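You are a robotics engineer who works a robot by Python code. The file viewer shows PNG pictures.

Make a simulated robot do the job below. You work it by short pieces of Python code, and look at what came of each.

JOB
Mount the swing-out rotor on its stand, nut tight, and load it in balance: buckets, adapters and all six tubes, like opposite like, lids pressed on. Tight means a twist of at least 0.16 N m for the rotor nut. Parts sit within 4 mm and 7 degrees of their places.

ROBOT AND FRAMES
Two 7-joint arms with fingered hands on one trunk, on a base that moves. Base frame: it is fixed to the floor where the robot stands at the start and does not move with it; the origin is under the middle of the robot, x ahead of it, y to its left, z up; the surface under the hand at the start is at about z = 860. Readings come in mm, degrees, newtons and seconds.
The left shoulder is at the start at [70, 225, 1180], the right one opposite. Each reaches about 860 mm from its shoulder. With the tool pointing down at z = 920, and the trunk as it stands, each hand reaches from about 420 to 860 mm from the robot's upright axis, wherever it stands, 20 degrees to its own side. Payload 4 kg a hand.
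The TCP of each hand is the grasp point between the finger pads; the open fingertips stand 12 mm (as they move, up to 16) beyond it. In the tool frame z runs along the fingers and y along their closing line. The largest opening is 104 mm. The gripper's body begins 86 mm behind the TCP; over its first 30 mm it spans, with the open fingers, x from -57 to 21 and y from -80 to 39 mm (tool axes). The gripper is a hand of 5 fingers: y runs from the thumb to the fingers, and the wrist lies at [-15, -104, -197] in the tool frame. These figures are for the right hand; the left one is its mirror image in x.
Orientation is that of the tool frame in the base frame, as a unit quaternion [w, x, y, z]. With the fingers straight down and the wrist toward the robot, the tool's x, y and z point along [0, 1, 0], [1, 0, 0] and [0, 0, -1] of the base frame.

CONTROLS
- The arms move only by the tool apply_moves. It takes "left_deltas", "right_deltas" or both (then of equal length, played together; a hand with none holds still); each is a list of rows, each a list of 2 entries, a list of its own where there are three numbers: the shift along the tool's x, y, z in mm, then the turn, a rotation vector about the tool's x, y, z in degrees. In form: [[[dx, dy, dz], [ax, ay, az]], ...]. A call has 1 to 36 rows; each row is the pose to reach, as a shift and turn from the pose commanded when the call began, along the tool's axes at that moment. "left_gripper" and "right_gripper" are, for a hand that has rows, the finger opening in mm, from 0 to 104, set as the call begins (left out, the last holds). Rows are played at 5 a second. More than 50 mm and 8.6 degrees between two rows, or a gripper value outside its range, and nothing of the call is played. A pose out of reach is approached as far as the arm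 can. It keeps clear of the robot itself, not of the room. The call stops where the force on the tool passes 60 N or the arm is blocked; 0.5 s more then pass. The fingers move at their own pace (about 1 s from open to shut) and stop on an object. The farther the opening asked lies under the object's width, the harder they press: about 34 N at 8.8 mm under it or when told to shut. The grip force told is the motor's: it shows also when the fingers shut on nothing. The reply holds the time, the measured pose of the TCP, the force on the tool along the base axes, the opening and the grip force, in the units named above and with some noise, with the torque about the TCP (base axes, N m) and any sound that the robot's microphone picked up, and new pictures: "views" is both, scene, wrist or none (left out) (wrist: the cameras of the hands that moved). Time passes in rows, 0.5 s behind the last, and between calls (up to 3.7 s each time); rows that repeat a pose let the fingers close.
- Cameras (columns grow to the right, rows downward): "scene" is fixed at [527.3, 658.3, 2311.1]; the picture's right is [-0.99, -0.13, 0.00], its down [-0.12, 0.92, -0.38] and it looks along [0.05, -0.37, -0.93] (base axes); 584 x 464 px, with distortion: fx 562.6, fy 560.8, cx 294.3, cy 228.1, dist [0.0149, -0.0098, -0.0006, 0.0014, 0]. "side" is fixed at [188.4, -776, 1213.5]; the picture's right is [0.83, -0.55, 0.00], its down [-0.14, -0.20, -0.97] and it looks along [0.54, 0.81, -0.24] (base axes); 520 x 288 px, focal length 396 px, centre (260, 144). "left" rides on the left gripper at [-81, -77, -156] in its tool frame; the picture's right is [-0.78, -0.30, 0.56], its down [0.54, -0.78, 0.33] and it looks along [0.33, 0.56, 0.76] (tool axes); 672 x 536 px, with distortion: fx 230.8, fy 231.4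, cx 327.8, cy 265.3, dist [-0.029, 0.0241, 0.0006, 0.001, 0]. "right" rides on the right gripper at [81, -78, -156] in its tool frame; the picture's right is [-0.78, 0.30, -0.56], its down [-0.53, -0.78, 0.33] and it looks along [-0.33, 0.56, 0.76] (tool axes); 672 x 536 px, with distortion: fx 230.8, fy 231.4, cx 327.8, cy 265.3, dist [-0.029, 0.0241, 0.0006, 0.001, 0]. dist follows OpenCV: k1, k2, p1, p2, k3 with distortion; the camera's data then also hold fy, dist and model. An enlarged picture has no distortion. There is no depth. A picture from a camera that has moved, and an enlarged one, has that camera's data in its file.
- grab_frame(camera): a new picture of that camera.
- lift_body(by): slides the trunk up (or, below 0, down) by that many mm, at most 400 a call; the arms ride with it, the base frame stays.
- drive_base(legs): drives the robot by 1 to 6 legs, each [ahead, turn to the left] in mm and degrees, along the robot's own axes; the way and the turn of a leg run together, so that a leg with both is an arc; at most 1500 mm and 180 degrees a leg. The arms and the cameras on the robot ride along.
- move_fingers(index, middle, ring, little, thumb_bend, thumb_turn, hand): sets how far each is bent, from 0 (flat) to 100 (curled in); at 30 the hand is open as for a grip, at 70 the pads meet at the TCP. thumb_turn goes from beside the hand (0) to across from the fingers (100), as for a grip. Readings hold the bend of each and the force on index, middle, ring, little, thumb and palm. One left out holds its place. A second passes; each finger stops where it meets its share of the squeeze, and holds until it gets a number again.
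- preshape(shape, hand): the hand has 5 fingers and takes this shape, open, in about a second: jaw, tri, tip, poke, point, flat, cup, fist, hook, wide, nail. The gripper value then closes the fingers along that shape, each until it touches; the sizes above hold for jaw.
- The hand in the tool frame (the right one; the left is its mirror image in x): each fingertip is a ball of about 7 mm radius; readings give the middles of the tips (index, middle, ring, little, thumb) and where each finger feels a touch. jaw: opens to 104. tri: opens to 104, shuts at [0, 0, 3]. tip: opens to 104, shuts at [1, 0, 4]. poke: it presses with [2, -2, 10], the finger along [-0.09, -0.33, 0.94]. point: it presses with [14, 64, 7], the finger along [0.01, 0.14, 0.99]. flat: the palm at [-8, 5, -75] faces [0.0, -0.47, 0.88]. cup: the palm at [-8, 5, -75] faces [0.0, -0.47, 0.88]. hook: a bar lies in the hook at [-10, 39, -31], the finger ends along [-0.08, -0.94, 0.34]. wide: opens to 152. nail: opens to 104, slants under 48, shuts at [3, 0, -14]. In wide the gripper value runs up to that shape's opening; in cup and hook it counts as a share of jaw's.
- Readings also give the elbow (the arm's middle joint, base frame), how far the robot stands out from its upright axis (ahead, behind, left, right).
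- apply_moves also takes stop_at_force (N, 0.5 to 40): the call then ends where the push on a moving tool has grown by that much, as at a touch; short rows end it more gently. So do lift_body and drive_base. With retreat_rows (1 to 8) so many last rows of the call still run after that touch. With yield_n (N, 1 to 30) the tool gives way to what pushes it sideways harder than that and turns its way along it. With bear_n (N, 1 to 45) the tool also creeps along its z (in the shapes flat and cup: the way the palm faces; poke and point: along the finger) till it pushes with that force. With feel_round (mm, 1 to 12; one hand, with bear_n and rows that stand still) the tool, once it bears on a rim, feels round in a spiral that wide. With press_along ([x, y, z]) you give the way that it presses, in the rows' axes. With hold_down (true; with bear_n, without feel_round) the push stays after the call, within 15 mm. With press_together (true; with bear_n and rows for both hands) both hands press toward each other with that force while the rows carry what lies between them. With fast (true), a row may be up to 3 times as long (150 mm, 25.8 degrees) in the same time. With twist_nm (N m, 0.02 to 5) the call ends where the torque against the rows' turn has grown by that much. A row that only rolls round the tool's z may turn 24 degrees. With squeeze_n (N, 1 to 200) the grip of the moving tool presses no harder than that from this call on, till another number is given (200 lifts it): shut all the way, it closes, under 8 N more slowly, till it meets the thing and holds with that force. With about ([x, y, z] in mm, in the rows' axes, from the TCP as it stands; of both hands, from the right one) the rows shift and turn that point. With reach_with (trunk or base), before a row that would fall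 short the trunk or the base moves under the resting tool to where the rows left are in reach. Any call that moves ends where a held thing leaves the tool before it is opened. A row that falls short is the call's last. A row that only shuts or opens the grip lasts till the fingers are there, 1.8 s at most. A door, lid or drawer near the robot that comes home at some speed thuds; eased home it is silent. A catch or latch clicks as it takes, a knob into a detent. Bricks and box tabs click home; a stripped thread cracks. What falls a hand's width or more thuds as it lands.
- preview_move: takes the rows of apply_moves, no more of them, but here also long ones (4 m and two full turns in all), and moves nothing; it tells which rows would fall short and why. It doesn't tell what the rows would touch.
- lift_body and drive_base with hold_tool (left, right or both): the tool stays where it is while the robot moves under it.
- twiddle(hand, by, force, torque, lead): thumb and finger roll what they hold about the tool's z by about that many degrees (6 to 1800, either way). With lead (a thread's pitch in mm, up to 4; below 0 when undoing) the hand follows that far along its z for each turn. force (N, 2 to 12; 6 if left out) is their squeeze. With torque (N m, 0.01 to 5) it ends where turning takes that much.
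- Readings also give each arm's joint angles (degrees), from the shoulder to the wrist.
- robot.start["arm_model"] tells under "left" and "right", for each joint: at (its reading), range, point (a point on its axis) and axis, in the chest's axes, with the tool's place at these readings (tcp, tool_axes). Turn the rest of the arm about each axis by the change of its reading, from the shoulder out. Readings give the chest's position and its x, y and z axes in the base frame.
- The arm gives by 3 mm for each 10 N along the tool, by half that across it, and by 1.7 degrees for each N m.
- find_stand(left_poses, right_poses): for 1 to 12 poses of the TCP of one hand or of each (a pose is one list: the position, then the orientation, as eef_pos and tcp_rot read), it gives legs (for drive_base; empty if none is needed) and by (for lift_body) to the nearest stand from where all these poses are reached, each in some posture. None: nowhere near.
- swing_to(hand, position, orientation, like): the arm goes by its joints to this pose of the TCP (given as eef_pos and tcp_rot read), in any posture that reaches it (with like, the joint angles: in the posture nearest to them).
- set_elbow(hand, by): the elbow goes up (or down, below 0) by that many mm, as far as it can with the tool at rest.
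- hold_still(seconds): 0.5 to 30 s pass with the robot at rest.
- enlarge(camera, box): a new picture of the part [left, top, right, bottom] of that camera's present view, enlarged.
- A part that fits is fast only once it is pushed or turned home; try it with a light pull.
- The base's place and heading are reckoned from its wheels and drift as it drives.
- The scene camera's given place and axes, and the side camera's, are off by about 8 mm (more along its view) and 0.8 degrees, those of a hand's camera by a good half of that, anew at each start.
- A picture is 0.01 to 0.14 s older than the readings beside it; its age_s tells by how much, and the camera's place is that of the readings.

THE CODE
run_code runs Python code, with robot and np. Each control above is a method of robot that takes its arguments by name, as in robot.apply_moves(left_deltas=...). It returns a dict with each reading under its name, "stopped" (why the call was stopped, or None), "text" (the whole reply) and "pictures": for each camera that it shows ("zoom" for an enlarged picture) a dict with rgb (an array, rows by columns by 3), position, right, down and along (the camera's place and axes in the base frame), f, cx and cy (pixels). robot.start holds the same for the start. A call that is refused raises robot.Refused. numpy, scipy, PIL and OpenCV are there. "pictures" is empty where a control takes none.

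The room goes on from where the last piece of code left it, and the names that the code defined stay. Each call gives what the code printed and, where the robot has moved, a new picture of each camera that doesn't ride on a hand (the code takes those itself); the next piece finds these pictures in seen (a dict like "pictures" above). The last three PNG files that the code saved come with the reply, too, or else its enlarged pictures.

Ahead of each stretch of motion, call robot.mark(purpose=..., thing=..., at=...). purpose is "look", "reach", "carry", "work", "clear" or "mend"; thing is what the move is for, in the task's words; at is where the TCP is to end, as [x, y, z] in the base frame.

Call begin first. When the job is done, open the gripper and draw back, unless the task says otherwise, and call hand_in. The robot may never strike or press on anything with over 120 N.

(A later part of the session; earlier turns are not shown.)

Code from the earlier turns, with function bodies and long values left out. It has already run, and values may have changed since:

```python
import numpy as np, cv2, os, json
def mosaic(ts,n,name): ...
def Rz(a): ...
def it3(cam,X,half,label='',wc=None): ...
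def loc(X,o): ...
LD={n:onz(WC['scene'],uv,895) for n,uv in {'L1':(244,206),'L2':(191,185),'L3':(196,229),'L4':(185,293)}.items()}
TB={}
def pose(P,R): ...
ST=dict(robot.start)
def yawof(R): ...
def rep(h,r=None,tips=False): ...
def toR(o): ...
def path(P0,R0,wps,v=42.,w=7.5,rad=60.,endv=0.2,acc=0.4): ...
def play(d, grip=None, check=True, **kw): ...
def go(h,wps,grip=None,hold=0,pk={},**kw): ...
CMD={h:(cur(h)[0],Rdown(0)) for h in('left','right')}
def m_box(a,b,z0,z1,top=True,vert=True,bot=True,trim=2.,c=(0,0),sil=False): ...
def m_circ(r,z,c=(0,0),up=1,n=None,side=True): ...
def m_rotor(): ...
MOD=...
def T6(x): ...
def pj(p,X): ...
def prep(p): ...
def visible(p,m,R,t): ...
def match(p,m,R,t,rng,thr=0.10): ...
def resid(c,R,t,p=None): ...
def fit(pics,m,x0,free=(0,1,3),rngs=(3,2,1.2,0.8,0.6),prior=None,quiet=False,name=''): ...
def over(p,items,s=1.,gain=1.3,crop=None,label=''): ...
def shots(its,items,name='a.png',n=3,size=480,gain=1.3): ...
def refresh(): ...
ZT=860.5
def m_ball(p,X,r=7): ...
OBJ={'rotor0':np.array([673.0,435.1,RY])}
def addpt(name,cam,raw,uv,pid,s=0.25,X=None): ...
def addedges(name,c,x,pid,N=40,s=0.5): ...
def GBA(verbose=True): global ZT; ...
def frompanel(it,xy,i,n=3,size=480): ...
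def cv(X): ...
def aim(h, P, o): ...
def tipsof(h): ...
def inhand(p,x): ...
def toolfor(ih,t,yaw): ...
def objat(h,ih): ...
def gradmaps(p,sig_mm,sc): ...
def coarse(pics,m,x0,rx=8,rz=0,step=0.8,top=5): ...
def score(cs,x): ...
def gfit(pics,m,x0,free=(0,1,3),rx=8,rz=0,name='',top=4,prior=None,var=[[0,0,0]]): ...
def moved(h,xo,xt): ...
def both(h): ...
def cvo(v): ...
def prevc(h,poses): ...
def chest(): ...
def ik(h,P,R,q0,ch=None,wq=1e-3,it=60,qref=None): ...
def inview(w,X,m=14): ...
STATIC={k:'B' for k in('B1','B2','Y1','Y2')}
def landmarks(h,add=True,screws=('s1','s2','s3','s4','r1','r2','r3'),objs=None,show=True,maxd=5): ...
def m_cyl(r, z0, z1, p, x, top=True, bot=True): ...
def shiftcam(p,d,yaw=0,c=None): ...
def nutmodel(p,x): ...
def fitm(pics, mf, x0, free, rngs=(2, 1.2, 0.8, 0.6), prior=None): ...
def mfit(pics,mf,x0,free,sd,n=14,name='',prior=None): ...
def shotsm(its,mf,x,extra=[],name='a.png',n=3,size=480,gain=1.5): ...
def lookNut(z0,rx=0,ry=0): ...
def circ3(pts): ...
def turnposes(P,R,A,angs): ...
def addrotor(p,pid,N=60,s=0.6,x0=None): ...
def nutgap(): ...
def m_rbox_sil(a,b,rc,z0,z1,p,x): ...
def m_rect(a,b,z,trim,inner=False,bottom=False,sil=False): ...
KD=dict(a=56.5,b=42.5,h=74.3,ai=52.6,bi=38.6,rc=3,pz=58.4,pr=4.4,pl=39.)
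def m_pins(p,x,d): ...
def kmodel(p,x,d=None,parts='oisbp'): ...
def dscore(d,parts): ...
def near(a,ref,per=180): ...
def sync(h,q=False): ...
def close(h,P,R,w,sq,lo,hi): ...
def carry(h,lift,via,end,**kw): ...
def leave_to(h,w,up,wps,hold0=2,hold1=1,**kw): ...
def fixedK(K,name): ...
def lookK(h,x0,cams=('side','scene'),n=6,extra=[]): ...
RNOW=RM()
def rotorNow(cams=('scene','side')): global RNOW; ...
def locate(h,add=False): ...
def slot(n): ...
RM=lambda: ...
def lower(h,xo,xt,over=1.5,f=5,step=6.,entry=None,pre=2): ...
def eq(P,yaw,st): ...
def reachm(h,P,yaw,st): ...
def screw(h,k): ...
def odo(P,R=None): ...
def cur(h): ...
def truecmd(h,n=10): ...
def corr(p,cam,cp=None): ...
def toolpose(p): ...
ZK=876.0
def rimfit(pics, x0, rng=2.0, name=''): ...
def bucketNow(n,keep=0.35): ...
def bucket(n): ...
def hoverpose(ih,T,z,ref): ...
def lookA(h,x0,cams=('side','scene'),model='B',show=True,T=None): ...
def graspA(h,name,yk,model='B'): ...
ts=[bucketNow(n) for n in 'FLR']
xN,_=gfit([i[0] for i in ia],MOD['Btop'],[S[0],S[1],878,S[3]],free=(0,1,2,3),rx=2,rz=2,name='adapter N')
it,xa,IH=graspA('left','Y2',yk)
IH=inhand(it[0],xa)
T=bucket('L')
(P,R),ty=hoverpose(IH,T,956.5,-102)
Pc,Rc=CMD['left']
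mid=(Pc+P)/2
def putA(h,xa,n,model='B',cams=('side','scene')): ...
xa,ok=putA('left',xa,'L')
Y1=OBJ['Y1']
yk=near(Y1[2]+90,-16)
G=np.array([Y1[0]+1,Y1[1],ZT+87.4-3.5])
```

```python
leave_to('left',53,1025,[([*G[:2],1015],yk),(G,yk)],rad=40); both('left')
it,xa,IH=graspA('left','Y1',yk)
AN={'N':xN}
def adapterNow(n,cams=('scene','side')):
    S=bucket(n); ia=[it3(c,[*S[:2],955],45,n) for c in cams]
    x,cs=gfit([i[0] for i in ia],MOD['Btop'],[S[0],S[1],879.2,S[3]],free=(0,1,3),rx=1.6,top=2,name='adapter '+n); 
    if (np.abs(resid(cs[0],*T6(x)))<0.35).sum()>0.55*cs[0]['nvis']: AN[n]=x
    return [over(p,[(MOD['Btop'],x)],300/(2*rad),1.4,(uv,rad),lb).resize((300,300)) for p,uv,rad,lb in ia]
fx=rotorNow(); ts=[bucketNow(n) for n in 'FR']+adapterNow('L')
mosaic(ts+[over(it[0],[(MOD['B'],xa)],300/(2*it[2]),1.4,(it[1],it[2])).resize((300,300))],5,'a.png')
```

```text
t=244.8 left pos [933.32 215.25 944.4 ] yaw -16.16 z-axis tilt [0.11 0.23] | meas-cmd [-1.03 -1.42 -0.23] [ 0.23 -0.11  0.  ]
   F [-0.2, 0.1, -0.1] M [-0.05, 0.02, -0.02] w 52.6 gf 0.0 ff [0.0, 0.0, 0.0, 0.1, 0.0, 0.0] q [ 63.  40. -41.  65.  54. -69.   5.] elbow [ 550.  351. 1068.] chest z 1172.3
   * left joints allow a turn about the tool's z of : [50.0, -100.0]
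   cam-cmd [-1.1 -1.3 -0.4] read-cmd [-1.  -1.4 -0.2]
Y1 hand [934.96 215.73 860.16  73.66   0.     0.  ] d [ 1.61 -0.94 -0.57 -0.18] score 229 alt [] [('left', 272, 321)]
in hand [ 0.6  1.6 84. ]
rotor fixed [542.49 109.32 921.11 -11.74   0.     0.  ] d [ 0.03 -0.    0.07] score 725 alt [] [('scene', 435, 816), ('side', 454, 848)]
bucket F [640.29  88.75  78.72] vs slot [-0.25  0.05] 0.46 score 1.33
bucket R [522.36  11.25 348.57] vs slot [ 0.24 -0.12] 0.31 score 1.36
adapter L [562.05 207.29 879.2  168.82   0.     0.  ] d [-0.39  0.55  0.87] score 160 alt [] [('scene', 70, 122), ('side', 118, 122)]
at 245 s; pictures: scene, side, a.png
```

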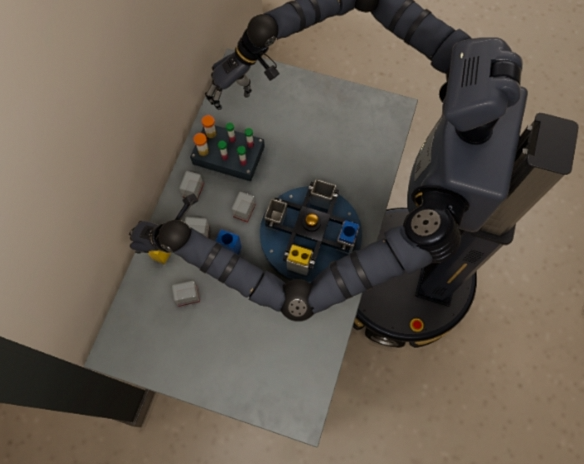

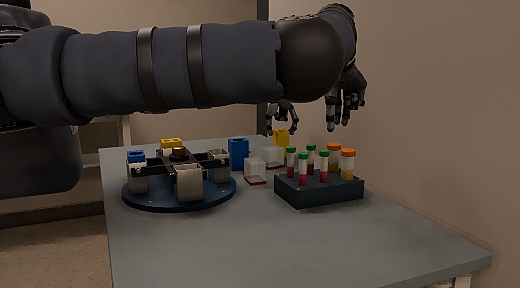

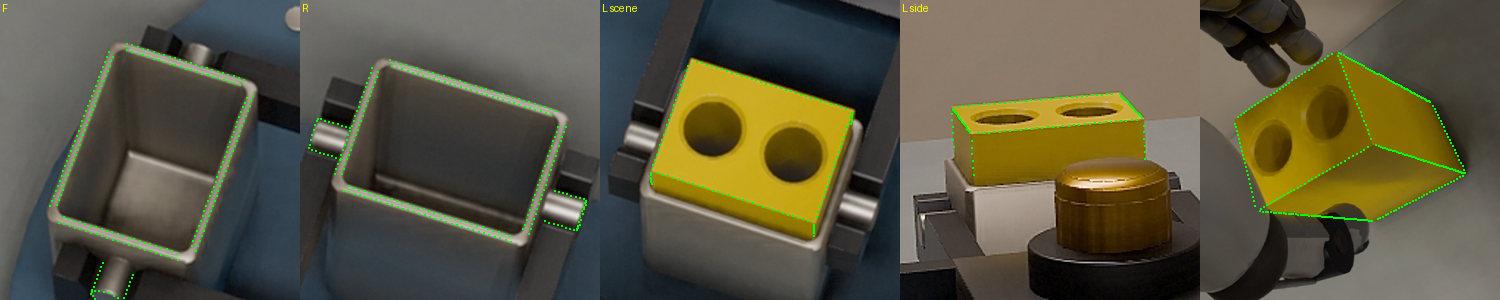

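```python
STATIC.pop('Y1')
Pc,Rc=CMD['left']; close('left',Pc+Rc@[0.5,1.8,0],Rc,15,18,28,41)
it,xa,IH=graspA('left','Y1',yk)
xa,_=fit([it[0]],MOD['B'],xa,free=range(6),name='6dof'); IH=inhand(it[0],xa); print(IH[1])
T=bucket('R'); (P,R),ty=hoverpose(IH,T,956.5,-102); print(T,P,yawof(R))
robot.mark(purpose='carry',thing='yellow adapter',at=[float(T[0]),float(T[1]),963.])
Pc,Rc=CMD['left']
carry('left',1066,[(P+[0,0,26],R)],(P,R),rad=35); both('left')
xa,its=lookA('left',[T[0],T[1],956.5,ty],T=T); print(loc(xa[:3],T[[0,1,3]]),xa[3]-ty)
```

```text
t=245.6 left pos [936.83 218.34 945.1 ] yaw -16.16 z-axis tilt [0.11 0.23] | meas-cmd [0.61 1.69 0.47] [ 0.23 -0.11  0.  ]
   F [-0.2, 0.3, -0.4] M [0.05, 0.01, -0.01] w 30.6 gf 18.4 ff [3.1, 3.1, 0.1, 0.0, 6.0, 0.0] q [ 63.  40. -41.  64.  54. -69.   4.] elbow [ 550.  353. 1068.] chest z 1172.3
   tips [[-8.7, 21.7, 3.6], [9.3, 22.1, 3.6], [25.0, -6.8, -56.2], [37.5, -7.6, -62.6], [0.5, -25.8, 2.9]]
   * left_touch : [[-8.8, 17.4, 4.2], [8.8, 17.6, 4.5], None, None, [-0.4, -20.0, 3.1]]
   * left joints allow a turn about the tool's z of : [50.0, -100.0]
Y1 hand [933.21 216.79 860.96  72.95   0.     0.  ] d [-0.13  0.13  0.23 -0.88] score 198 alt [79] [('left', 252, 321)]
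in hand [-0.9 -1.1 85.8]
6dof [933.17 216.57 861.5   73.09  -0.15  -0.34] d [-0.05 -0.23  0.54  0.13 -0.15 -0.34] [('left', 269, 321)]
[-1.2 -1.  85.3]
[522.4  11.2 876.  348.6   0.    0. ] [ 522.7    9.4 1041.8] -100.73323151772414
t=249.9 left pos [ 525.47    8.13 1043.5 ] yaw -100.93 z-axis tilt [0.51 0.53] | meas-cmd [ 2.72 -1.23  1.74] [ 0.1  -0.13 -0.2 ]
   F [0.9, -0.1, -1.7] M [-0.02, 0.01, 0.0] w 30.0 gf 18.1 ff [8.3, 8.3, 0.1, 0.0, 16.5, 0.0] q [ 58.  40. -38. 132.  96. -92.  -8.] elbow [ 540.  353. 1050.] chest z 1172.4
   * left_mean force : [-0.26, -0.23, -0.31]
   * left_touch : [[-9.1, 18.1, 4.0], [9.3, 18.4, 3.3], None, None, [0.0, -18.6, 3.3]]
   * right_mean force : [-0.13, -0.61, 0.18]
   * left joints allow a turn about the tool's z of : [180.0, -30.0]
   cam-cmd [1.9 1.  0.6] read-cmd [ 2.7 -1.2  1.7]
  rotor left [542.36 110.91 921.19 -11.71   0.     0.  ] d [-0.13  1.59  0.08  0.03] score 252 alt [] [('left', 326, 589)]
hand [524.47  10.78 957.94 349.73   0.91  -0.5 ] d [ 2.11 -0.46  1.44  1.16  0.91 -0.5 ] score 232 alt [] [('left', 268, 321)]
all [524.5   10.74 958.28 349.84   0.96  -0.37] d [ 0.03 -0.04  0.34  0.11  0.05  0.12] [('left', 240, 321), ('side', 266, 321), ('scene', 124, 321)]
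[  2.2  -0.1 958.3] 1.2694687737647996
at 250 s; pictures: scene, side, a.png
```

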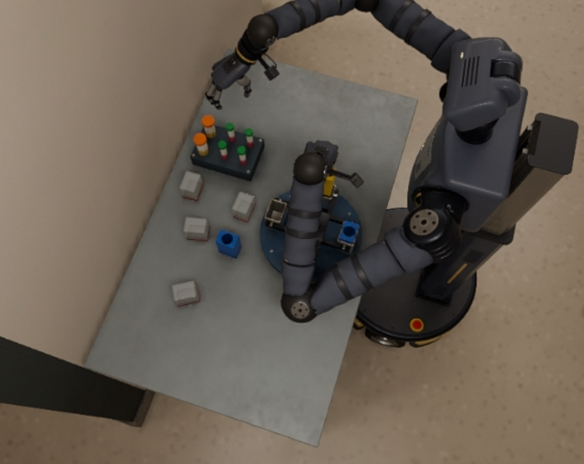

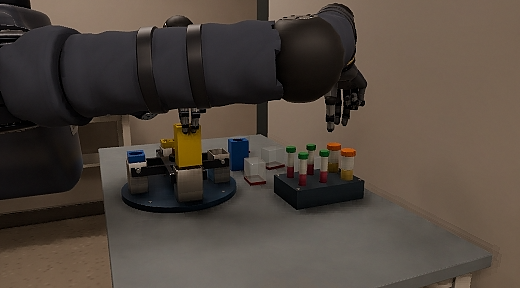

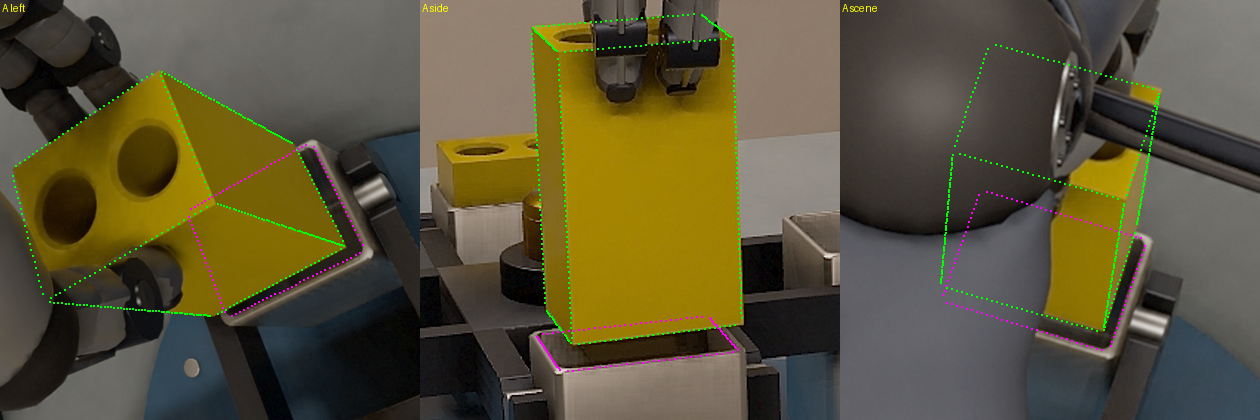

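```python
RES={}
def locate(h,add=False):
    refresh(); p=it3(h,np.array([*OBJ['rotorM'][:2],935]),120)[0]; X=RNOW.copy()
    x,cs=gfit([p],MOD['rotor'],X,free=(0,1,2,3),rx=4,rz=3,top=3,name='  rotor '+h)
    Pt=toolpose(p)[0]; Pt=Rz(X[3]-x[3])@(Pt-x[:3])+X[:3]; RES[h]=Pt-CMD[h][0]; print('   true-cmd',RES[h])
    return lambda it:(shiftcam(it[0],X[:3]-x[:3],X[3]-x[3],x[:3]),)+tuple(it[1:])
def putA(h,xa,n,model='B',cams=('side','scene')):
    T=bucket(n); ty=near(T[3],xa[3]); zr=ZK+KD['h']
    xo=xa.copy(); xo[:2]-=0.65*RES[h][:2]
    A=moved(h,xo,[T[0],T[1],(xa[2]+zr+2.5)/2,ty]); B=moved(h,xo,[T[0],T[1],zr+2.5,ty])
    r=play({h:[A,B]}); rep(h,r)
    xa,its=lookA(h,[T[0],T[1],zr+2.5,ty],cams,model,T=T); e=loc(xa[:3],T[[0,1,3]]); print('error',e,xa[3]-ty)
    if np.abs(e[:2]).max()>1.8 or abs(xa[3]-ty)>1.2: return xa,False
    dz=cur(h)[0][2]-xa[2]
    r=lower(h,xa,[T[0],T[1],ZK+3.2,ty],entry=zr,pre=1,f=5,over=1.5)
    z=cur(h)[0][2]-dz; print('bottom at',z)
    return xa,z<ZK+5.5
locate('left')
xa,ok=putA('left',xa,'R'); print(ok)
```

```text
rotor left [542.36 110.9  921.21 -11.71   0.     0.  ] d [-0.13  1.58  0.11  0.03] score 251 alt [] [('left', 327, 589)]
   true-cmd [ 2.  -0.6  0.5]
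t=250.8 left pos [ 521.87    9.14 1037.5 ] yaw -101.75 z-axis tilt [ 0.17 -0.59] | meas-cmd [-0.57 -1.75  1.3 ] [-0.07 -0.17  0.26]
   F [-0.4, 0.3, -1.1] M [0.02, 0.0, 0.0] w 30.0 gf 18.3 ff [8.2, 8.3, 0.0, 0.0, 16.6, 0.0] q [ 56.  41. -37. 132.  96. -91. -10.] elbow [ 533.  357. 1044.] chest z 1172.4
   * left_touch : [[-8.6, 18.3, 4.0], [8.9, 17.4, 4.2], None, None, [0.1, -19.6, 3.1]]
   * left joints allow a turn about the tool's z of : [180.0, -30.0]
  rotor left [542.1  109.63 921.45 -11.67   0.     0.  ] d [-0.38  0.31  0.34  0.07] score 251 alt [] [('left', 332, 579)]
   true-cmd [ 0.7 -1.   0.1]
hand [522.39  10.22 951.89 348.75  -0.23  -0.16] d [ 0.03 -1.02 -0.81  0.18 -0.23 -0.16] score 233 alt [] [('left', 270, 321)]
all [522.44  10.16 952.11 348.91  -0.12   0.01] d [ 0.05 -0.07  0.22  0.16  0.11  0.16] [('left', 236, 321), ('side', 265, 321), ('scene', 144, 321)]
error [  0.3  -1.1 952.1] 0.3386896151430392
t=254.7 left pos [520.88  11.24 963.5 ] yaw -102.33 z-axis tilt [ 0.06 -0.47] | meas-cmd [-1.48 -0.57  1.71] [-0.06 -0.06  0.01]
   F [1.1, -0.1, 1.6] M [0.03, -0.02, 0.03] w 30.0 gf 18.0 ff [8.1, 8.4, 0.1, 0.0, 17.1, 0.1] q [ 45.  44. -41. 134.  87. -85. -18.] elbow [ 502.  377. 1006.] chest z 1172.5
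   * left_touch : [[-9.5, 17.7, 4.1], [8.3, 17.8, 4.7], None, None, [-0.1, -20.5, 3.5]]
   * left joints allow a turn about the tool's z of : [190.0, -30.0]
bottom at 878.1132513670212
True
at 255 s; pictures: scene, side, a.png
```

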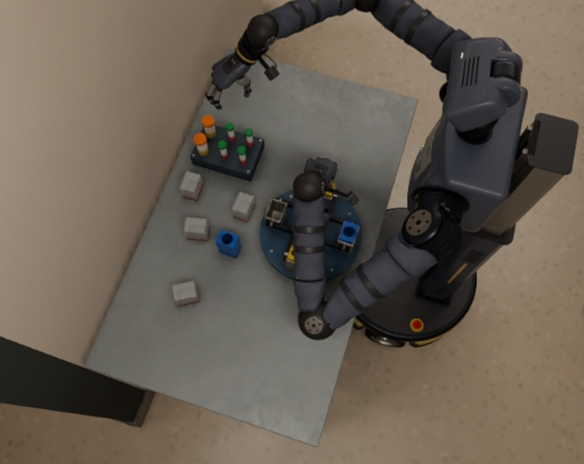

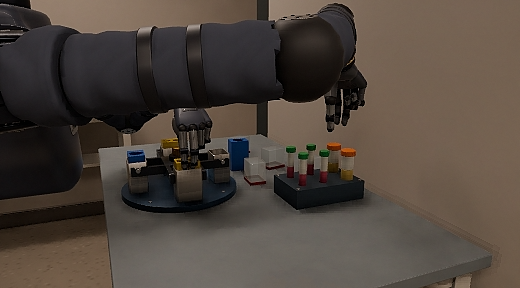

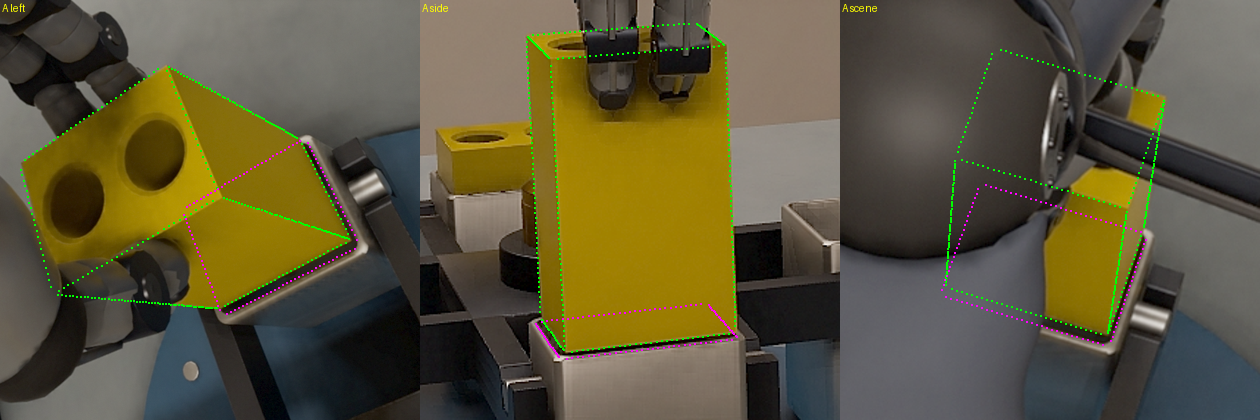

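```python
B1=OBJ['B1']; yk=near(B1[2]+90,-103); G=np.array([B1[0],B1[1],ZT+87.4-3.5])
robot.mark(purpose='reach',thing='blue adapter',at=[float(v) for v in G])
leave_to('left',54,1030,[([*G[:2],1020],yk),(G,yk)],rad=40); both('left')
it,xa,IH=graspA('left','B1',yk)
fx=rotorNow(); ts=[bucketNow(n) for n in 'F']+adapterNow('R')
mosaic(ts+[over(it[0],[(MOD['B'],xa)],300/(2*it[2]),1.4,(it[1],it[2])).resize((300,300))],4,'a.png')
```

```text
t=258.0 left pos [752.53 182.63 945.2 ] yaw -103.36 z-axis tilt [-0.13 -0.1 ] | meas-cmd [-1.07  0.57  0.57] [-0.1   0.13  0.28]
   F [-0.4, -0.3, 0.1] M [-0.01, -0.01, -0.04] w 54.3 gf 0.1 ff [0.1, 0.0, 0.0, 0.0, 0.1, 0.0] q [ 55.  49. -37.  79.  98. -97. -70.] elbow [ 511.  395. 1058.] chest z 1173.8
   * left joints allow a turn about the tool's z of : [110.0, -220.0]
   cam-cmd [-1.6  1.   0.7] read-cmd [-1.1  0.6  0.6]
B1 hand [754.45 182.12 859.59 166.95   0.     0.  ] d [ 0.85  0.07 -1.14  0.6 ] score 185 alt [74] [('left', 242, 321)]
in hand [ 2.9  0.2 85.7]
rotor fixed [542.39 109.28 921.11 -12.32   0.     0.  ] d [-0.1  -0.04 -0.58] score 673 alt [] [('scene', 413, 816), ('side', 425, 848)]
bucket F [640.03  87.64  78.15] vs slot [-0.3 -0. ] 0.47 score 1.33
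adapter R [521.24  11.2  879.2  347.7    0.     0.  ] d [-0.02 -0.22 -0.29] score 152 alt [] [('scene', 87, 122), ('side', 82, 122)]
at 258 s; pictures: scene, side, a.png
```

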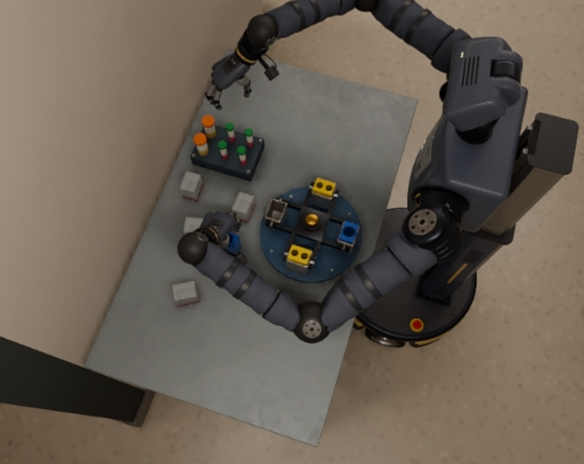

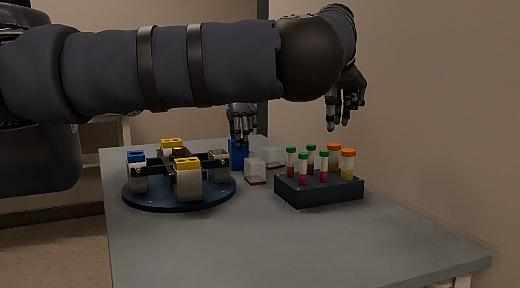

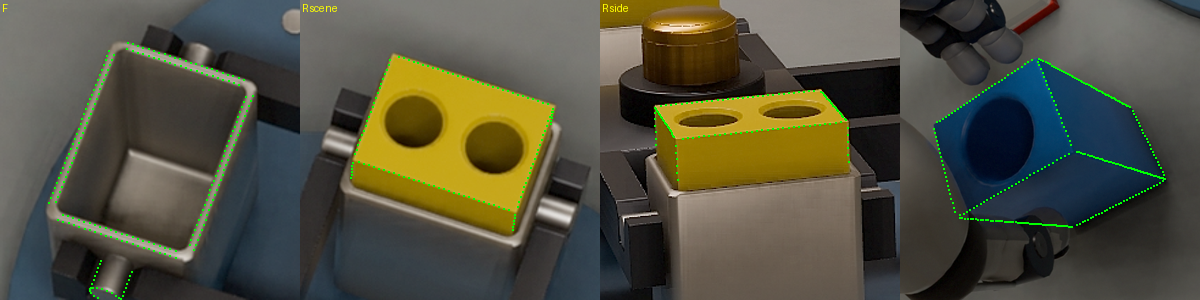

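```python
STATIC.pop('B1')
def close(h,P,R,w,sq,lo,hi,n=3):
    r=play({h:[(np.array(P,float),toR(R))]*n},{h:w},squeeze_n=sq); rep(h,r,True)
    if r['stopped'] or not(lo<ST[h+'_gripper_width']<hi) or ST[h+'_gripper_force']<0.6*sq: raise RuntimeError('grip not as expected')
Pc,Rc=CMD['left']; close('left',Pc+Rc@[1.5,0.7,0.8],Rc,15,18,28,41)
it,xa,IH=graspA('left','B1',yk)
xa,_=fit([it[0]],MOD['B'],xa,free=range(6),name='6dof'); IH=inhand(it[0],xa); print(IH[1])
T=bucket('F'); (P,R),ty=hoverpose(IH,T,956.5,-12); print(T,P,yawof(R))
robot.mark(purpose='carry',thing='blue adapter',at=[float(T[0]),float(T[1]),963.])
Pc,Rc=CMD['left']
ps=[(Pc+[0,0,1.5],Rc)]+path(Pc+[0,0,1.5],Rc,[([Pc[0],Pc[1],1066],yawof(Rc)+25),(P+[0,0,24],R),(P,R)],v=36,rad=30,endv=0.1); ps+=[ps[-1]]*2
r=play({'left':ps}); rep('left',r)
xa,its=lookA('left',[T[0],T[1],956.5,ty],T=T); print(loc(xa[:3],T[[0,1,3]]),xa[3]-ty)
```

```text
t=259.1 left pos [752.63 181.63 943.7 ] yaw -103.36 z-axis tilt [-0.11  0.01] | meas-cmd [-2.27  0.61 -0.13] [0.01 0.11 0.28]
   F [0.0, 0.7, 0.4] M [0.02, -0.01, -0.03] w 31.1 gf 18.2 ff [7.8, 7.5, 0.0, 0.0, 15.2, 0.0] q [ 55.  48. -37.  78.  98. -97. -70.] elbow [ 511.  395. 1057.] chest z 1173.8
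   tips [[-7.8, 22.8, 4.2], [9.3, 21.9, 3.9], [23.6, -7.5, -58.6], [35.6, -8.6, -65.3], [0.1, -24.1, 3.3]]
   * left_mean force : [0.07, -0.19, 0.29]
   * left_touch : [[-8.1, 18.0, 4.7], [8.9, 18.0, 4.2], None, None, [-0.4, -19.4, 3.4]]
   * right_mean force : [-0.01, -0.13, 0.05]
   * left joints allow a turn about the tool's z of : [110.0, -220.0]
B1 hand [755.08 181.87 861.48 166.97   0.     0.  ] d [ 1.48 -0.18  0.75  0.62] score 169 alt [70] [('left', 234, 321)]
in hand [ 1.6 -0.5 82.4]
6dof [755.55 181.47 859.91 167.51   0.34  -0.42] d [ 0.46 -0.41 -1.58  0.54  0.34 -0.42] [('left', 253, 321)]
[ 2.1 -0.2 84. ]
[640.   87.6 876.   78.2   0.    0. ] [ 639.4   86.3 1040.5] -12.676004179726883
t=263.4 left pos [ 638.88   86.83 1041.  ] yaw -12.81 z-axis tilt [ 0.25 -0.68] | meas-cmd [-0.49  0.52  0.52] [-0.14  0.04 -0.14]
   F [-0.6, -0.5, -0.9] M [-0.03, -0.01, 0.01] w 29.1 gf 17.9 ff [9.4, 8.6, 0.0, 0.0, 18.0, 0.1] q [  67.   53.  -49.  136.   60. -103.   65.] elbow [ 523.  408. 1098.] chest z 1170.5
   * left_mean force : [-0.01, 0.41, -0.94]
   * left_touch : [[-10.3, 17.2, 4.1], [7.3, 18.5, 3.9], None, None, [-0.6, -20.4, 3.2]]
   * right_mean force : [0.26, -0.23, -0.14]
   * left joints allow a turn about the tool's z of : [230.0, -100.0]
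  rotor left [543.05 107.35 921.89 -12.21   0.     0.  ] d [ 0.66 -1.92  0.78  0.11] score 248 alt [] [('left', 310, 593)]
   true-cmd [-1.8  1.2 -1.2]
hand [636.3   86.38 955.23 257.67  -1.46   1.02] d [-3.73 -1.26 -1.27 -0.48 -1.46  1.02] score 203 alt [] [('left', 238, 321)]
all [636.22  85.62 955.59 257.37  -1.9    0.91] d [-0.08 -0.76  0.36 -0.3  -0.44 -0.11] [('left', 234, 321), ('side', 179, 321), ('scene', 108, 321)]
[ -2.8   3.3 955.6] -0.7835116845815833
at 263 s; pictures: scene, side, a.png
```

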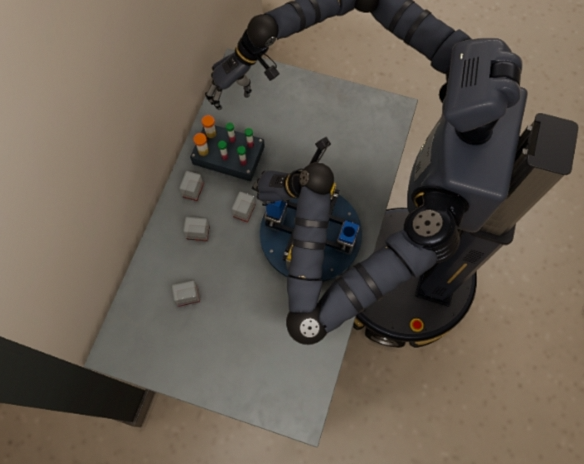

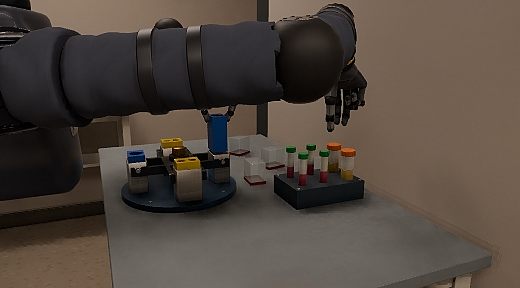

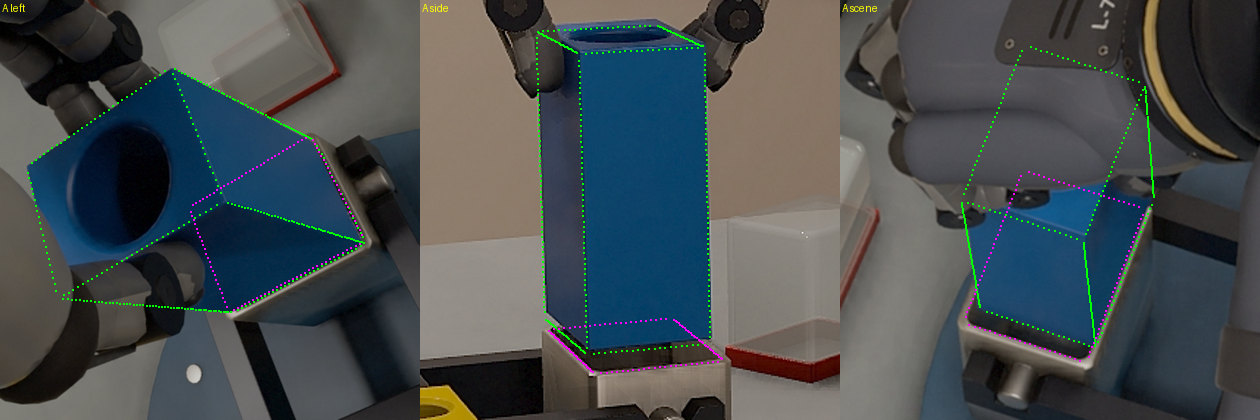

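```python
def allfit(its,m,x0,name='all'):
    return gfit([i[0] for i in its],m,x0,free=range(6),rx=3.2,rz=3,top=3,name=name,var=[[0,0,0],[0,1.5,0],[0,-1.5,0]])
x0=np.array([636.5,86,956.5,257.6,0,0.5])
xa,cs=allfit(its,MOD['B'],x0); print(loc(xa[:3],T[[0,1,3]]),xa[3]-ty)
shots(its,[(MOD['B'],xa)],size=420,gain=1.5)
def lookA(h,x0,cams=('side','scene'),model='B',show=True,T=None):
    fx=locate(h); C=np.array([x0[0],x0[1],x0[2]+35])
    its=[fx(it3(h,C,62,'A'))]+[it3(c,C,62,'A') for c in cams]
    xk,cs=allfit(its,MOD[model],x0)
    if show: shots(its,[(MOD[model],xk)]+([(m_rect(KD['ai'],KD['bi'],KD['h'],2,inner=True),T)] if T is not None else []),size=420,gain=1.5)
    return xk,its
```

```text
all [636.89  86.28 957.3  257.36  -1.18   0.23] d [ 0.39  0.28  0.8  -0.24 -1.18 -0.27] score 519 alt [437] [('left', 193, 321), ('side', 287, 321), ('scene', 175, 321)]
[ -2.    2.8 957.3] -0.7878360627257166
at 263 s; pictures: a.png
```

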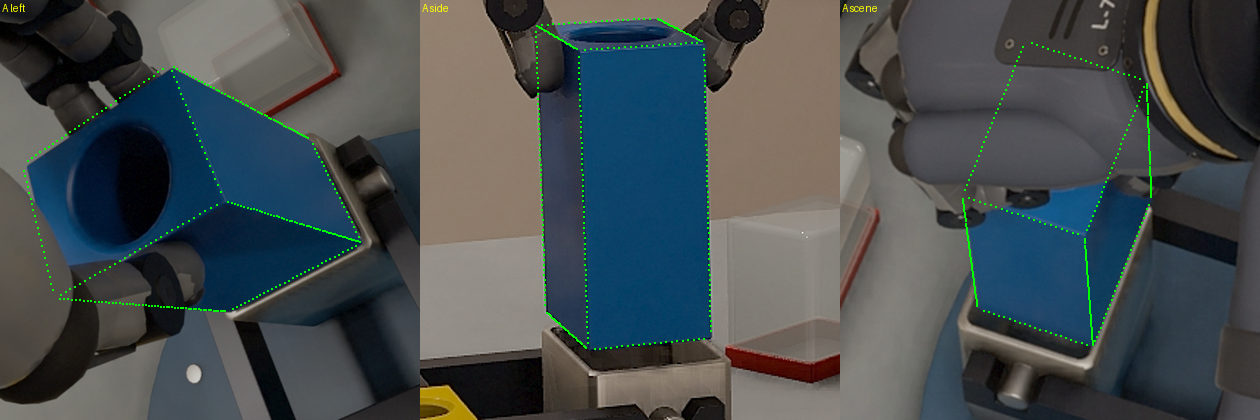

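```python
xa,ok=putA('left',xa,'F'); print(ok)
```

```text
t=264.0 left pos [ 641.58   87.62 1036.3 ] yaw -11.92 z-axis tilt [0.7  0.42] | meas-cmd [0.58 0.84 0.41] [-0.23 -0.19 -0.03]
   F [0.7, 0.2, -0.7] M [-0.01, 0.01, -0.01] w 29.1 gf 18.1 ff [9.4, 8.5, 0.0, 0.0, 17.9, 0.0] q [  67.   52.  -50.  136.   58. -104.   66.] elbow [ 525.  405. 1099.] chest z 1170.5
   * left_touch : [[-9.9, 18.6, 3.9], [8.2, 17.9, 4.3], None, None, [-1.7, -20.7, 2.9]]
   * left joints allow a turn about the tool's z of : [240.0, -100.0]
  rotor left [544.16 108.74 921.03 -12.38   0.     0.  ] d [ 1.77 -0.54 -0.07 -0.06] score 240 alt [] [('left', 288, 582)]
   true-cmd [-1.6  1.5 -1.4]
all [639.41  88.6  950.11 258.57  -0.51   0.22] d [-0.62  0.97 -2.59  0.42 -0.51  0.22] score 490 alt [477] [('left', 265, 321), ('side', 228, 321), ('scene', 86, 321)]
error [  0.8   0.8 950.1] 0.4175269484737214
t=267.9 left pos [641.87  84.12 963.2 ] yaw -12.33 z-axis tilt [0.43 0.93] | meas-cmd [ 0.61 -0.93 -0.26] [-0.22  0.31 -0.02]
   F [0.0, -0.5, -1.8] M [-0.01, 0.01, -0.03] w 29.0 gf 17.9 ff [9.0, 8.9, 0.0, 0.0, 18.1, 0.0] q [ 58.  54. -57. 137.  45. -96.  67.] elbow [ 504.  413. 1070.] chest z 1172.1
   * left_touch : [[-8.8, 18.4, 4.1], [8.0, 18.0, 3.2], None, None, [-0.2, -19.9, 2.8]]
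   * left joints allow a turn about the tool's z of : [240.0, -90.0]
bottom at 877.0093705116778
True
at 268 s; pictures: scene, side, a.png
```

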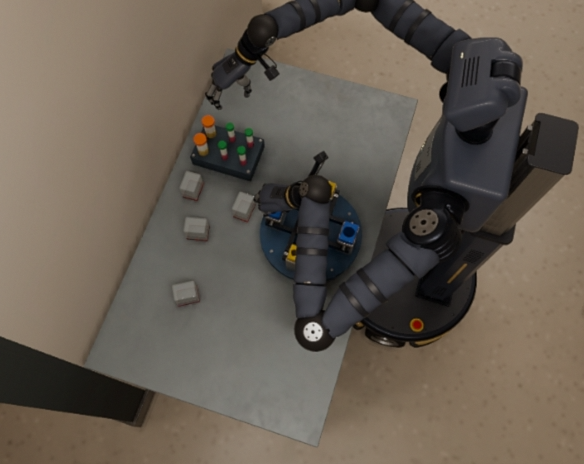

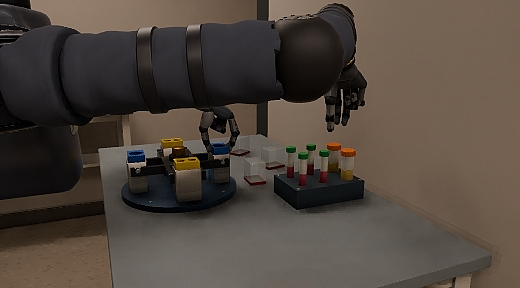

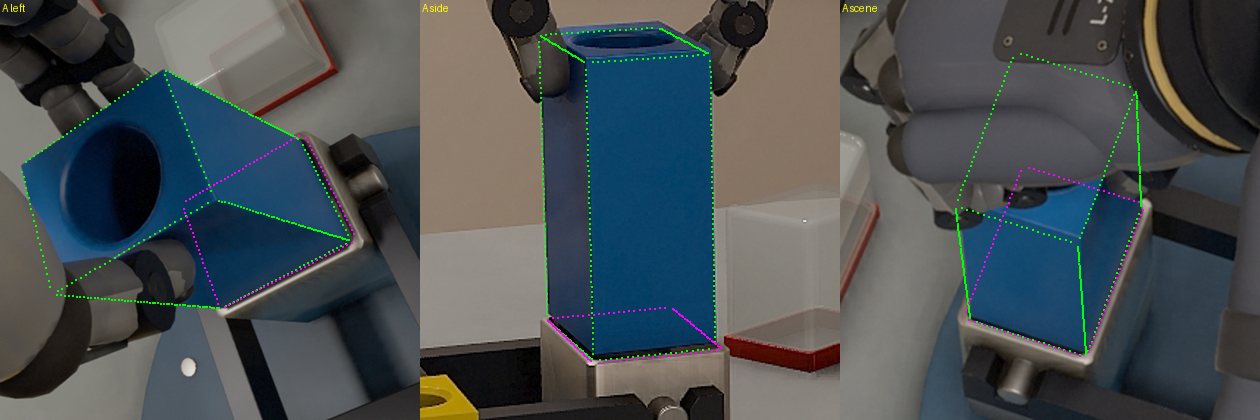

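```python
L4=cvo(LD['L4']); print(L4)
robot.mark(purpose='clear',thing='blue adapter',at=[float(L4[0]),float(L4[1]),1000.])
leave_to('left',60,1030,[([*L4[:2],1010],near(L4[2]+90,-70))],hold1=0,endv=0.3)
fx=rotorNow(); ts=[]
for n in 'NFLR': ts+=adapterNow(n)
mosaic(ts,4,'a.png')
TD={'G':dict(rc=10.95,hc=12.,rb=7.75),'O':dict(rc=16.8,hc=12.,rb=13.3)}
def tmodel(kind,L=70,tip=None):
    d=TD[kind]
    def mf(p,x):
        m=[m_cyl(d['rc'],-d['hc'],-0.8,p,x,top=False),m_circ(d['rc']-0.35,-0.3),m_cyl(d['rb'],-L,-d['hc']-6,p,x,top=False,bot=False)]
        return np.vstack(m)
    return mf
TX={}; refresh(); ts=[]
for k in TB:
    X,_=cv(TB[k]); its=[it3(c,X-[0,0,28],48,k) for c in('scene','side')]; mf=tmodel(k[0],45)
    TX[k]=mfit([i[0] for i in its],mf,[*X,0,0,0],(0,1,2,4,5),[.7,.7,.7,0,.5,.5],n=3,name=k)
    ts+=[over(p,[(mf(p,TX[k]),TX[k])],250/(2*rad),1.3,(uv,rad),lb).resize((250,250)) for p,uv,rad,lb in its]
mosaic(ts,6,'b.png')
```

```text
[843.9 325.3  19.7]
t=271.2 left pos [ 844.62  326.88 1009.7 ] yaw -70.34 z-axis tilt [-0.25  0.07] | meas-cmd [ 0.74  1.61 -0.3 ] [ 0.07  0.25 -0.07]
   F [-0.1, -0.5, 0.8] M [0.03, -0.02, -0.03] w 60.3 gf 0.0 ff [0.0, 0.1, 0.0, 0.0, 0.0, 0.0] q [ 72.  54. -44.  52.  96. -93. -64.] elbow [ 519.  412. 1124.] chest z 1173.0
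   * left joints allow a turn about the tool's z of : [30.0, -210.0]
rotor fixed [542.39 109.33 921.11 -12.93   0.     0.  ] d [-0.    0.05 -0.61] score 671 alt [] [('scene', 414, 816), ('side', 412, 848)]
adapter N [444.96 130.8  879.2  256.42   0.     0.  ] d [-0.14 -0.72 -0.42] score 174 alt [] [('scene', 82, 116), ('side', 112, 116)]
adapter F [639.32  86.26 879.2   77.3    0.     0.  ] d [-0.47 -0.4  -0.24] score 213 alt [] [('scene', 118, 122), ('side', 117, 122)]
adapter L [563.91 206.87 879.2  167.54   0.     0.  ] d [-0.45  0.55  0.79] score 158 alt [] [('scene', 79, 122), ('side', 112, 122)]
adapter R [520.2   11.5  879.2  347.13   0.     0.  ] d [-0.02 -0.2  -0.25] score 152 alt [] [('scene', 87, 122), ('side', 79, 122)]
O1 [ 859.66 -143.98  975.15    0.     -0.42   -1.59] 171 [('scene', 96, 170), ('side', 96, 170)]
O1 [ 859.66 -143.98  975.15    0.     -0.42   -1.59] 171 [('scene', 96, 170), ('side', 96, 170)]
O1 [ 859.66 -143.98  975.15    0.     -0.42   -1.59] 171 [('scene', 96, 170), ('side', 96, 170)]
O2 [870.47 -85.3  975.53   0.    -1.68   0.25] 177 [('scene', 86, 169), ('side', 125, 170)]
O2 [870.23 -85.6  975.31   0.    -0.22  -1.31] 173 [('scene', 81, 169), ('side', 122, 170)]
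O2 [870.21 -85.58 975.31   0.    -0.26  -1.32] 171 [('scene', 81, 169), ('side', 119, 170)]
G1 [ 795.72 -131.94  980.42    0.     -1.35   -0.21] 149 [('scene', 76, 134), ('side', 97, 134)]
G1 [ 795.73 -131.94  980.42    0.     -1.35   -0.19] 149 [('scene', 76, 134), ('side', 97, 134)]
G1 [ 795.74 -131.94  980.42    0.     -1.35   -0.18] 149 [('scene', 76, 134), ('side', 97, 134)]
G2 [ 742.34 -121.54  980.22    0.     -0.37   -0.35] 153 [('scene', 76, 133), ('side', 106, 134)]
G2 [ 742.34 -121.54  980.22    0.     -0.37   -0.35] 153 [('scene', 76, 133), ('side', 106, 134)]
G2 [ 742.34 -121.54  980.22    0.     -0.37   -0.35] 153 [('scene', 76, 133), ('side', 106, 134)]
G3 [807.26 -73.44 980.26   0.     0.78  -0.55] 144 [('scene', 74, 133), ('side', 96, 134)]
G3 [807.26 -73.44 980.26   0.     0.78  -0.55] 144 [('scene', 74, 133), ('side', 96, 134)]
G3 [806.82 -72.77 980.48   0.    -1.63  -0.01] 139 [('scene', 66, 133), ('side', 93, 134)]
G4 [753.59 -63.41 980.21   0.     1.19  -0.42] 161 [('scene', 93, 134), ('side', 106, 134)]
G4 [753.59 -63.41 980.21   0.     1.19  -0.42] 161 [('scene', 93, 134), ('side', 106, 134)]
G4 [753.23 -62.45 980.22   0.    -0.18  -0.87] 139 [('scene', 70, 133), ('side', 99, 133)]
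at 271 s; pictures: scene, side, a.png, b.png
```

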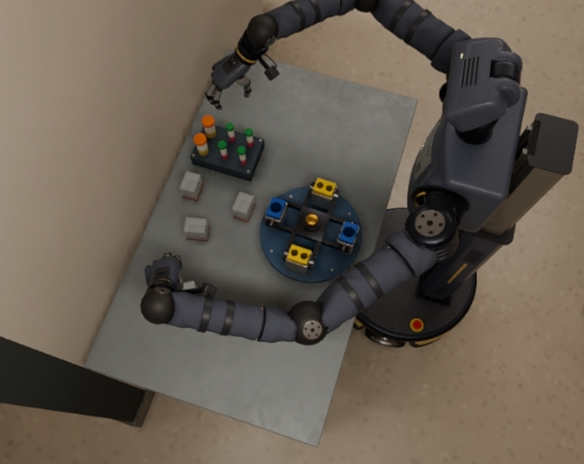

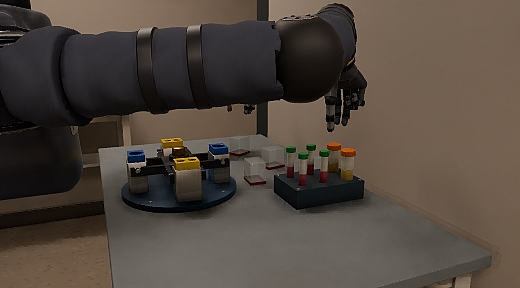

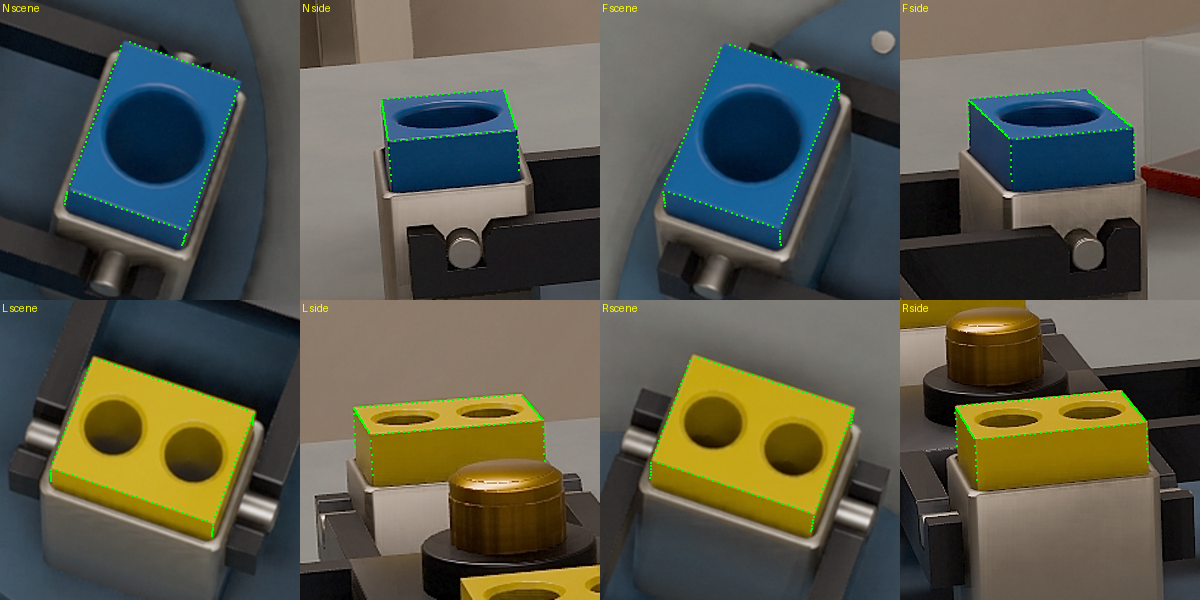

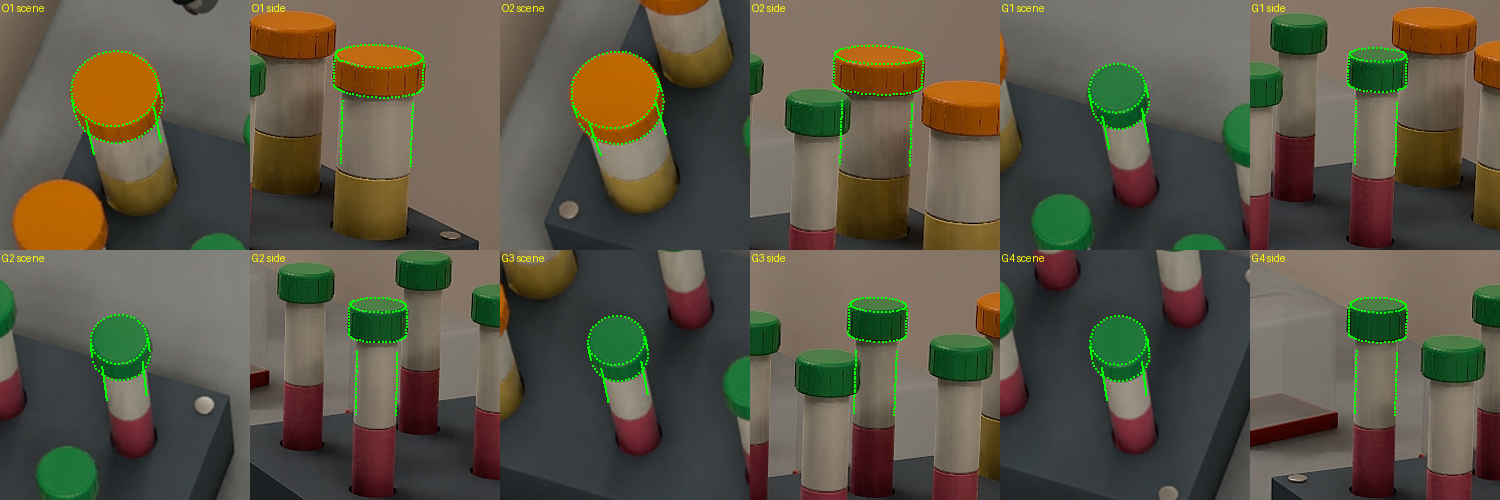

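```python
TD['G']['rb']=7.95; TD['O']['rb']=13.55
sync('right')
X=TX['O1']; G=np.array([X[0],X[1],X[2]-2.5]); yk=25
robot.mark(purpose='reach',thing='orange tube',at=[float(v) for v in G])
r=go('right',[(G+[0,0,45],yk),(G,yk)],grip=50,hold=1,pk=dict(v=26,endv=0.1,acc=0.3,rad=25)); both('right')
def capInHand(h,k,x0,show=True,free=(0,1,2),L=40):
    refresh(); it=it3(h,np.array(x0[:3])-[0,0,12],34,k); mf=tmodel(k[0],L)
    x=mfit([it[0]],mf,x0,free,[2,2,1.5,0,1,1],n=8,name=k+' hand',prior=[5,5,1.0,1,2,2]); ih=inhand(it[0],x); print('in hand',ih[1])
    if show: shotsm([it],mf,x,size=400,n=1)
    return x,ih
x,IH=capInHand('right','O1',X)
```

```text
sync right [ 0.1 -0.  -0.3] [-0.04, 0.09, 0.01] 0.5
t=273.4 right pos [ 859.96 -143.76  973.2 ] yaw 24.76 z-axis tilt [-0.03  0.16] | meas-cmd [0.3  0.22 0.55] [ 0.16  0.03 -0.24]
   F [-0.5, 0.6, -0.3] M [-0.01, 0.0, -0.03] w 49.3 gf 0.0 ff [0.0, 0.0, 0.0, 0.0, 0.0, 0.1] q [ 88.  13. -86.  59.  78. -56.  13.] elbow [ 508. -361. 1160.] chest z 1169.9
   * right joints allow a turn about the tool's z of : [90.0, -40.0]
   cam-cmd [ 0.6  3.  -0.6] read-cmd [0.3 0.2 0.5]
O1 hand [ 857.08 -141.5   979.96    0.     -0.42   -1.59] 94 [('right', 108, 156)]
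O1 hand [ 858.51 -142.01  978.21    0.     -0.42   -1.59] 91 [('right', 112, 156)]
O1 hand [ 859.19 -142.39  977.32    0.     -0.42   -1.59] 91 [('right', 110, 156)]
in hand [ 0.8 -3.1 -8. ]
at 273 s; pictures: scene, side, a.png
```

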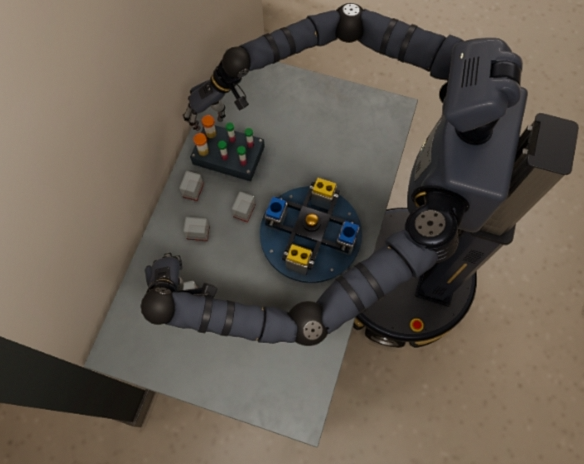

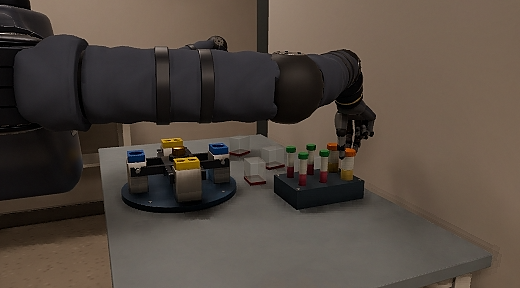

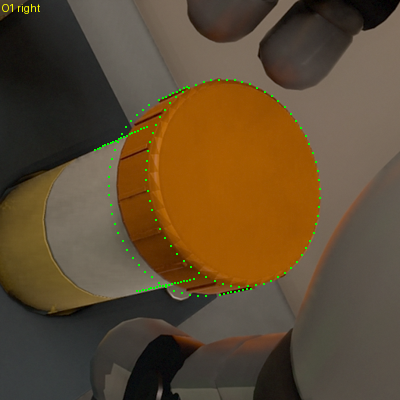

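```python
def capInHand(h,k,x0,show=True,L=40,extra=[]):
    refresh(); it=it3(h,np.array(x0[:3])-[0,0,12],34,k); mf=tmodel(k[0],L)
    Pt=toolpose(it[0])[0]; zt=(Pt[2]+cur(h)[0][2]+CMD[h][0][2])/3
    x0=np.array(x0,float); x0[2]+=Pt[2]-zt
    x=mfit([it[0]],mf,x0,(0,1),[2,2,1.5,0,1,1],n=6,name=k+' hand'); ih=inhand(it[0],x); print('in hand',ih[1])
    if show: shotsm([it]+[it3(c,np.array(x0[:3])-[0,0,4],34,k) for c in extra],mf,x,size=400,n=1+len(extra))
    return x,ih
x,IH=capInHand('right','O1',X,extra=['side','scene'])
```

```text
O1 hand [ 861.18 -143.46  974.54    0.     -0.42   -1.59] 94 [('right', 121, 156)]
O1 hand [ 861.18 -143.46  974.54    0.     -0.42   -1.59] 94 [('right', 121, 156)]
O1 hand [ 861.18 -143.45  974.54    0.     -0.42   -1.59] 93 [('right', 120, 156)]
in hand [-2.7 -0.2 -2.5]
at 273 s; pictures: a.png
```

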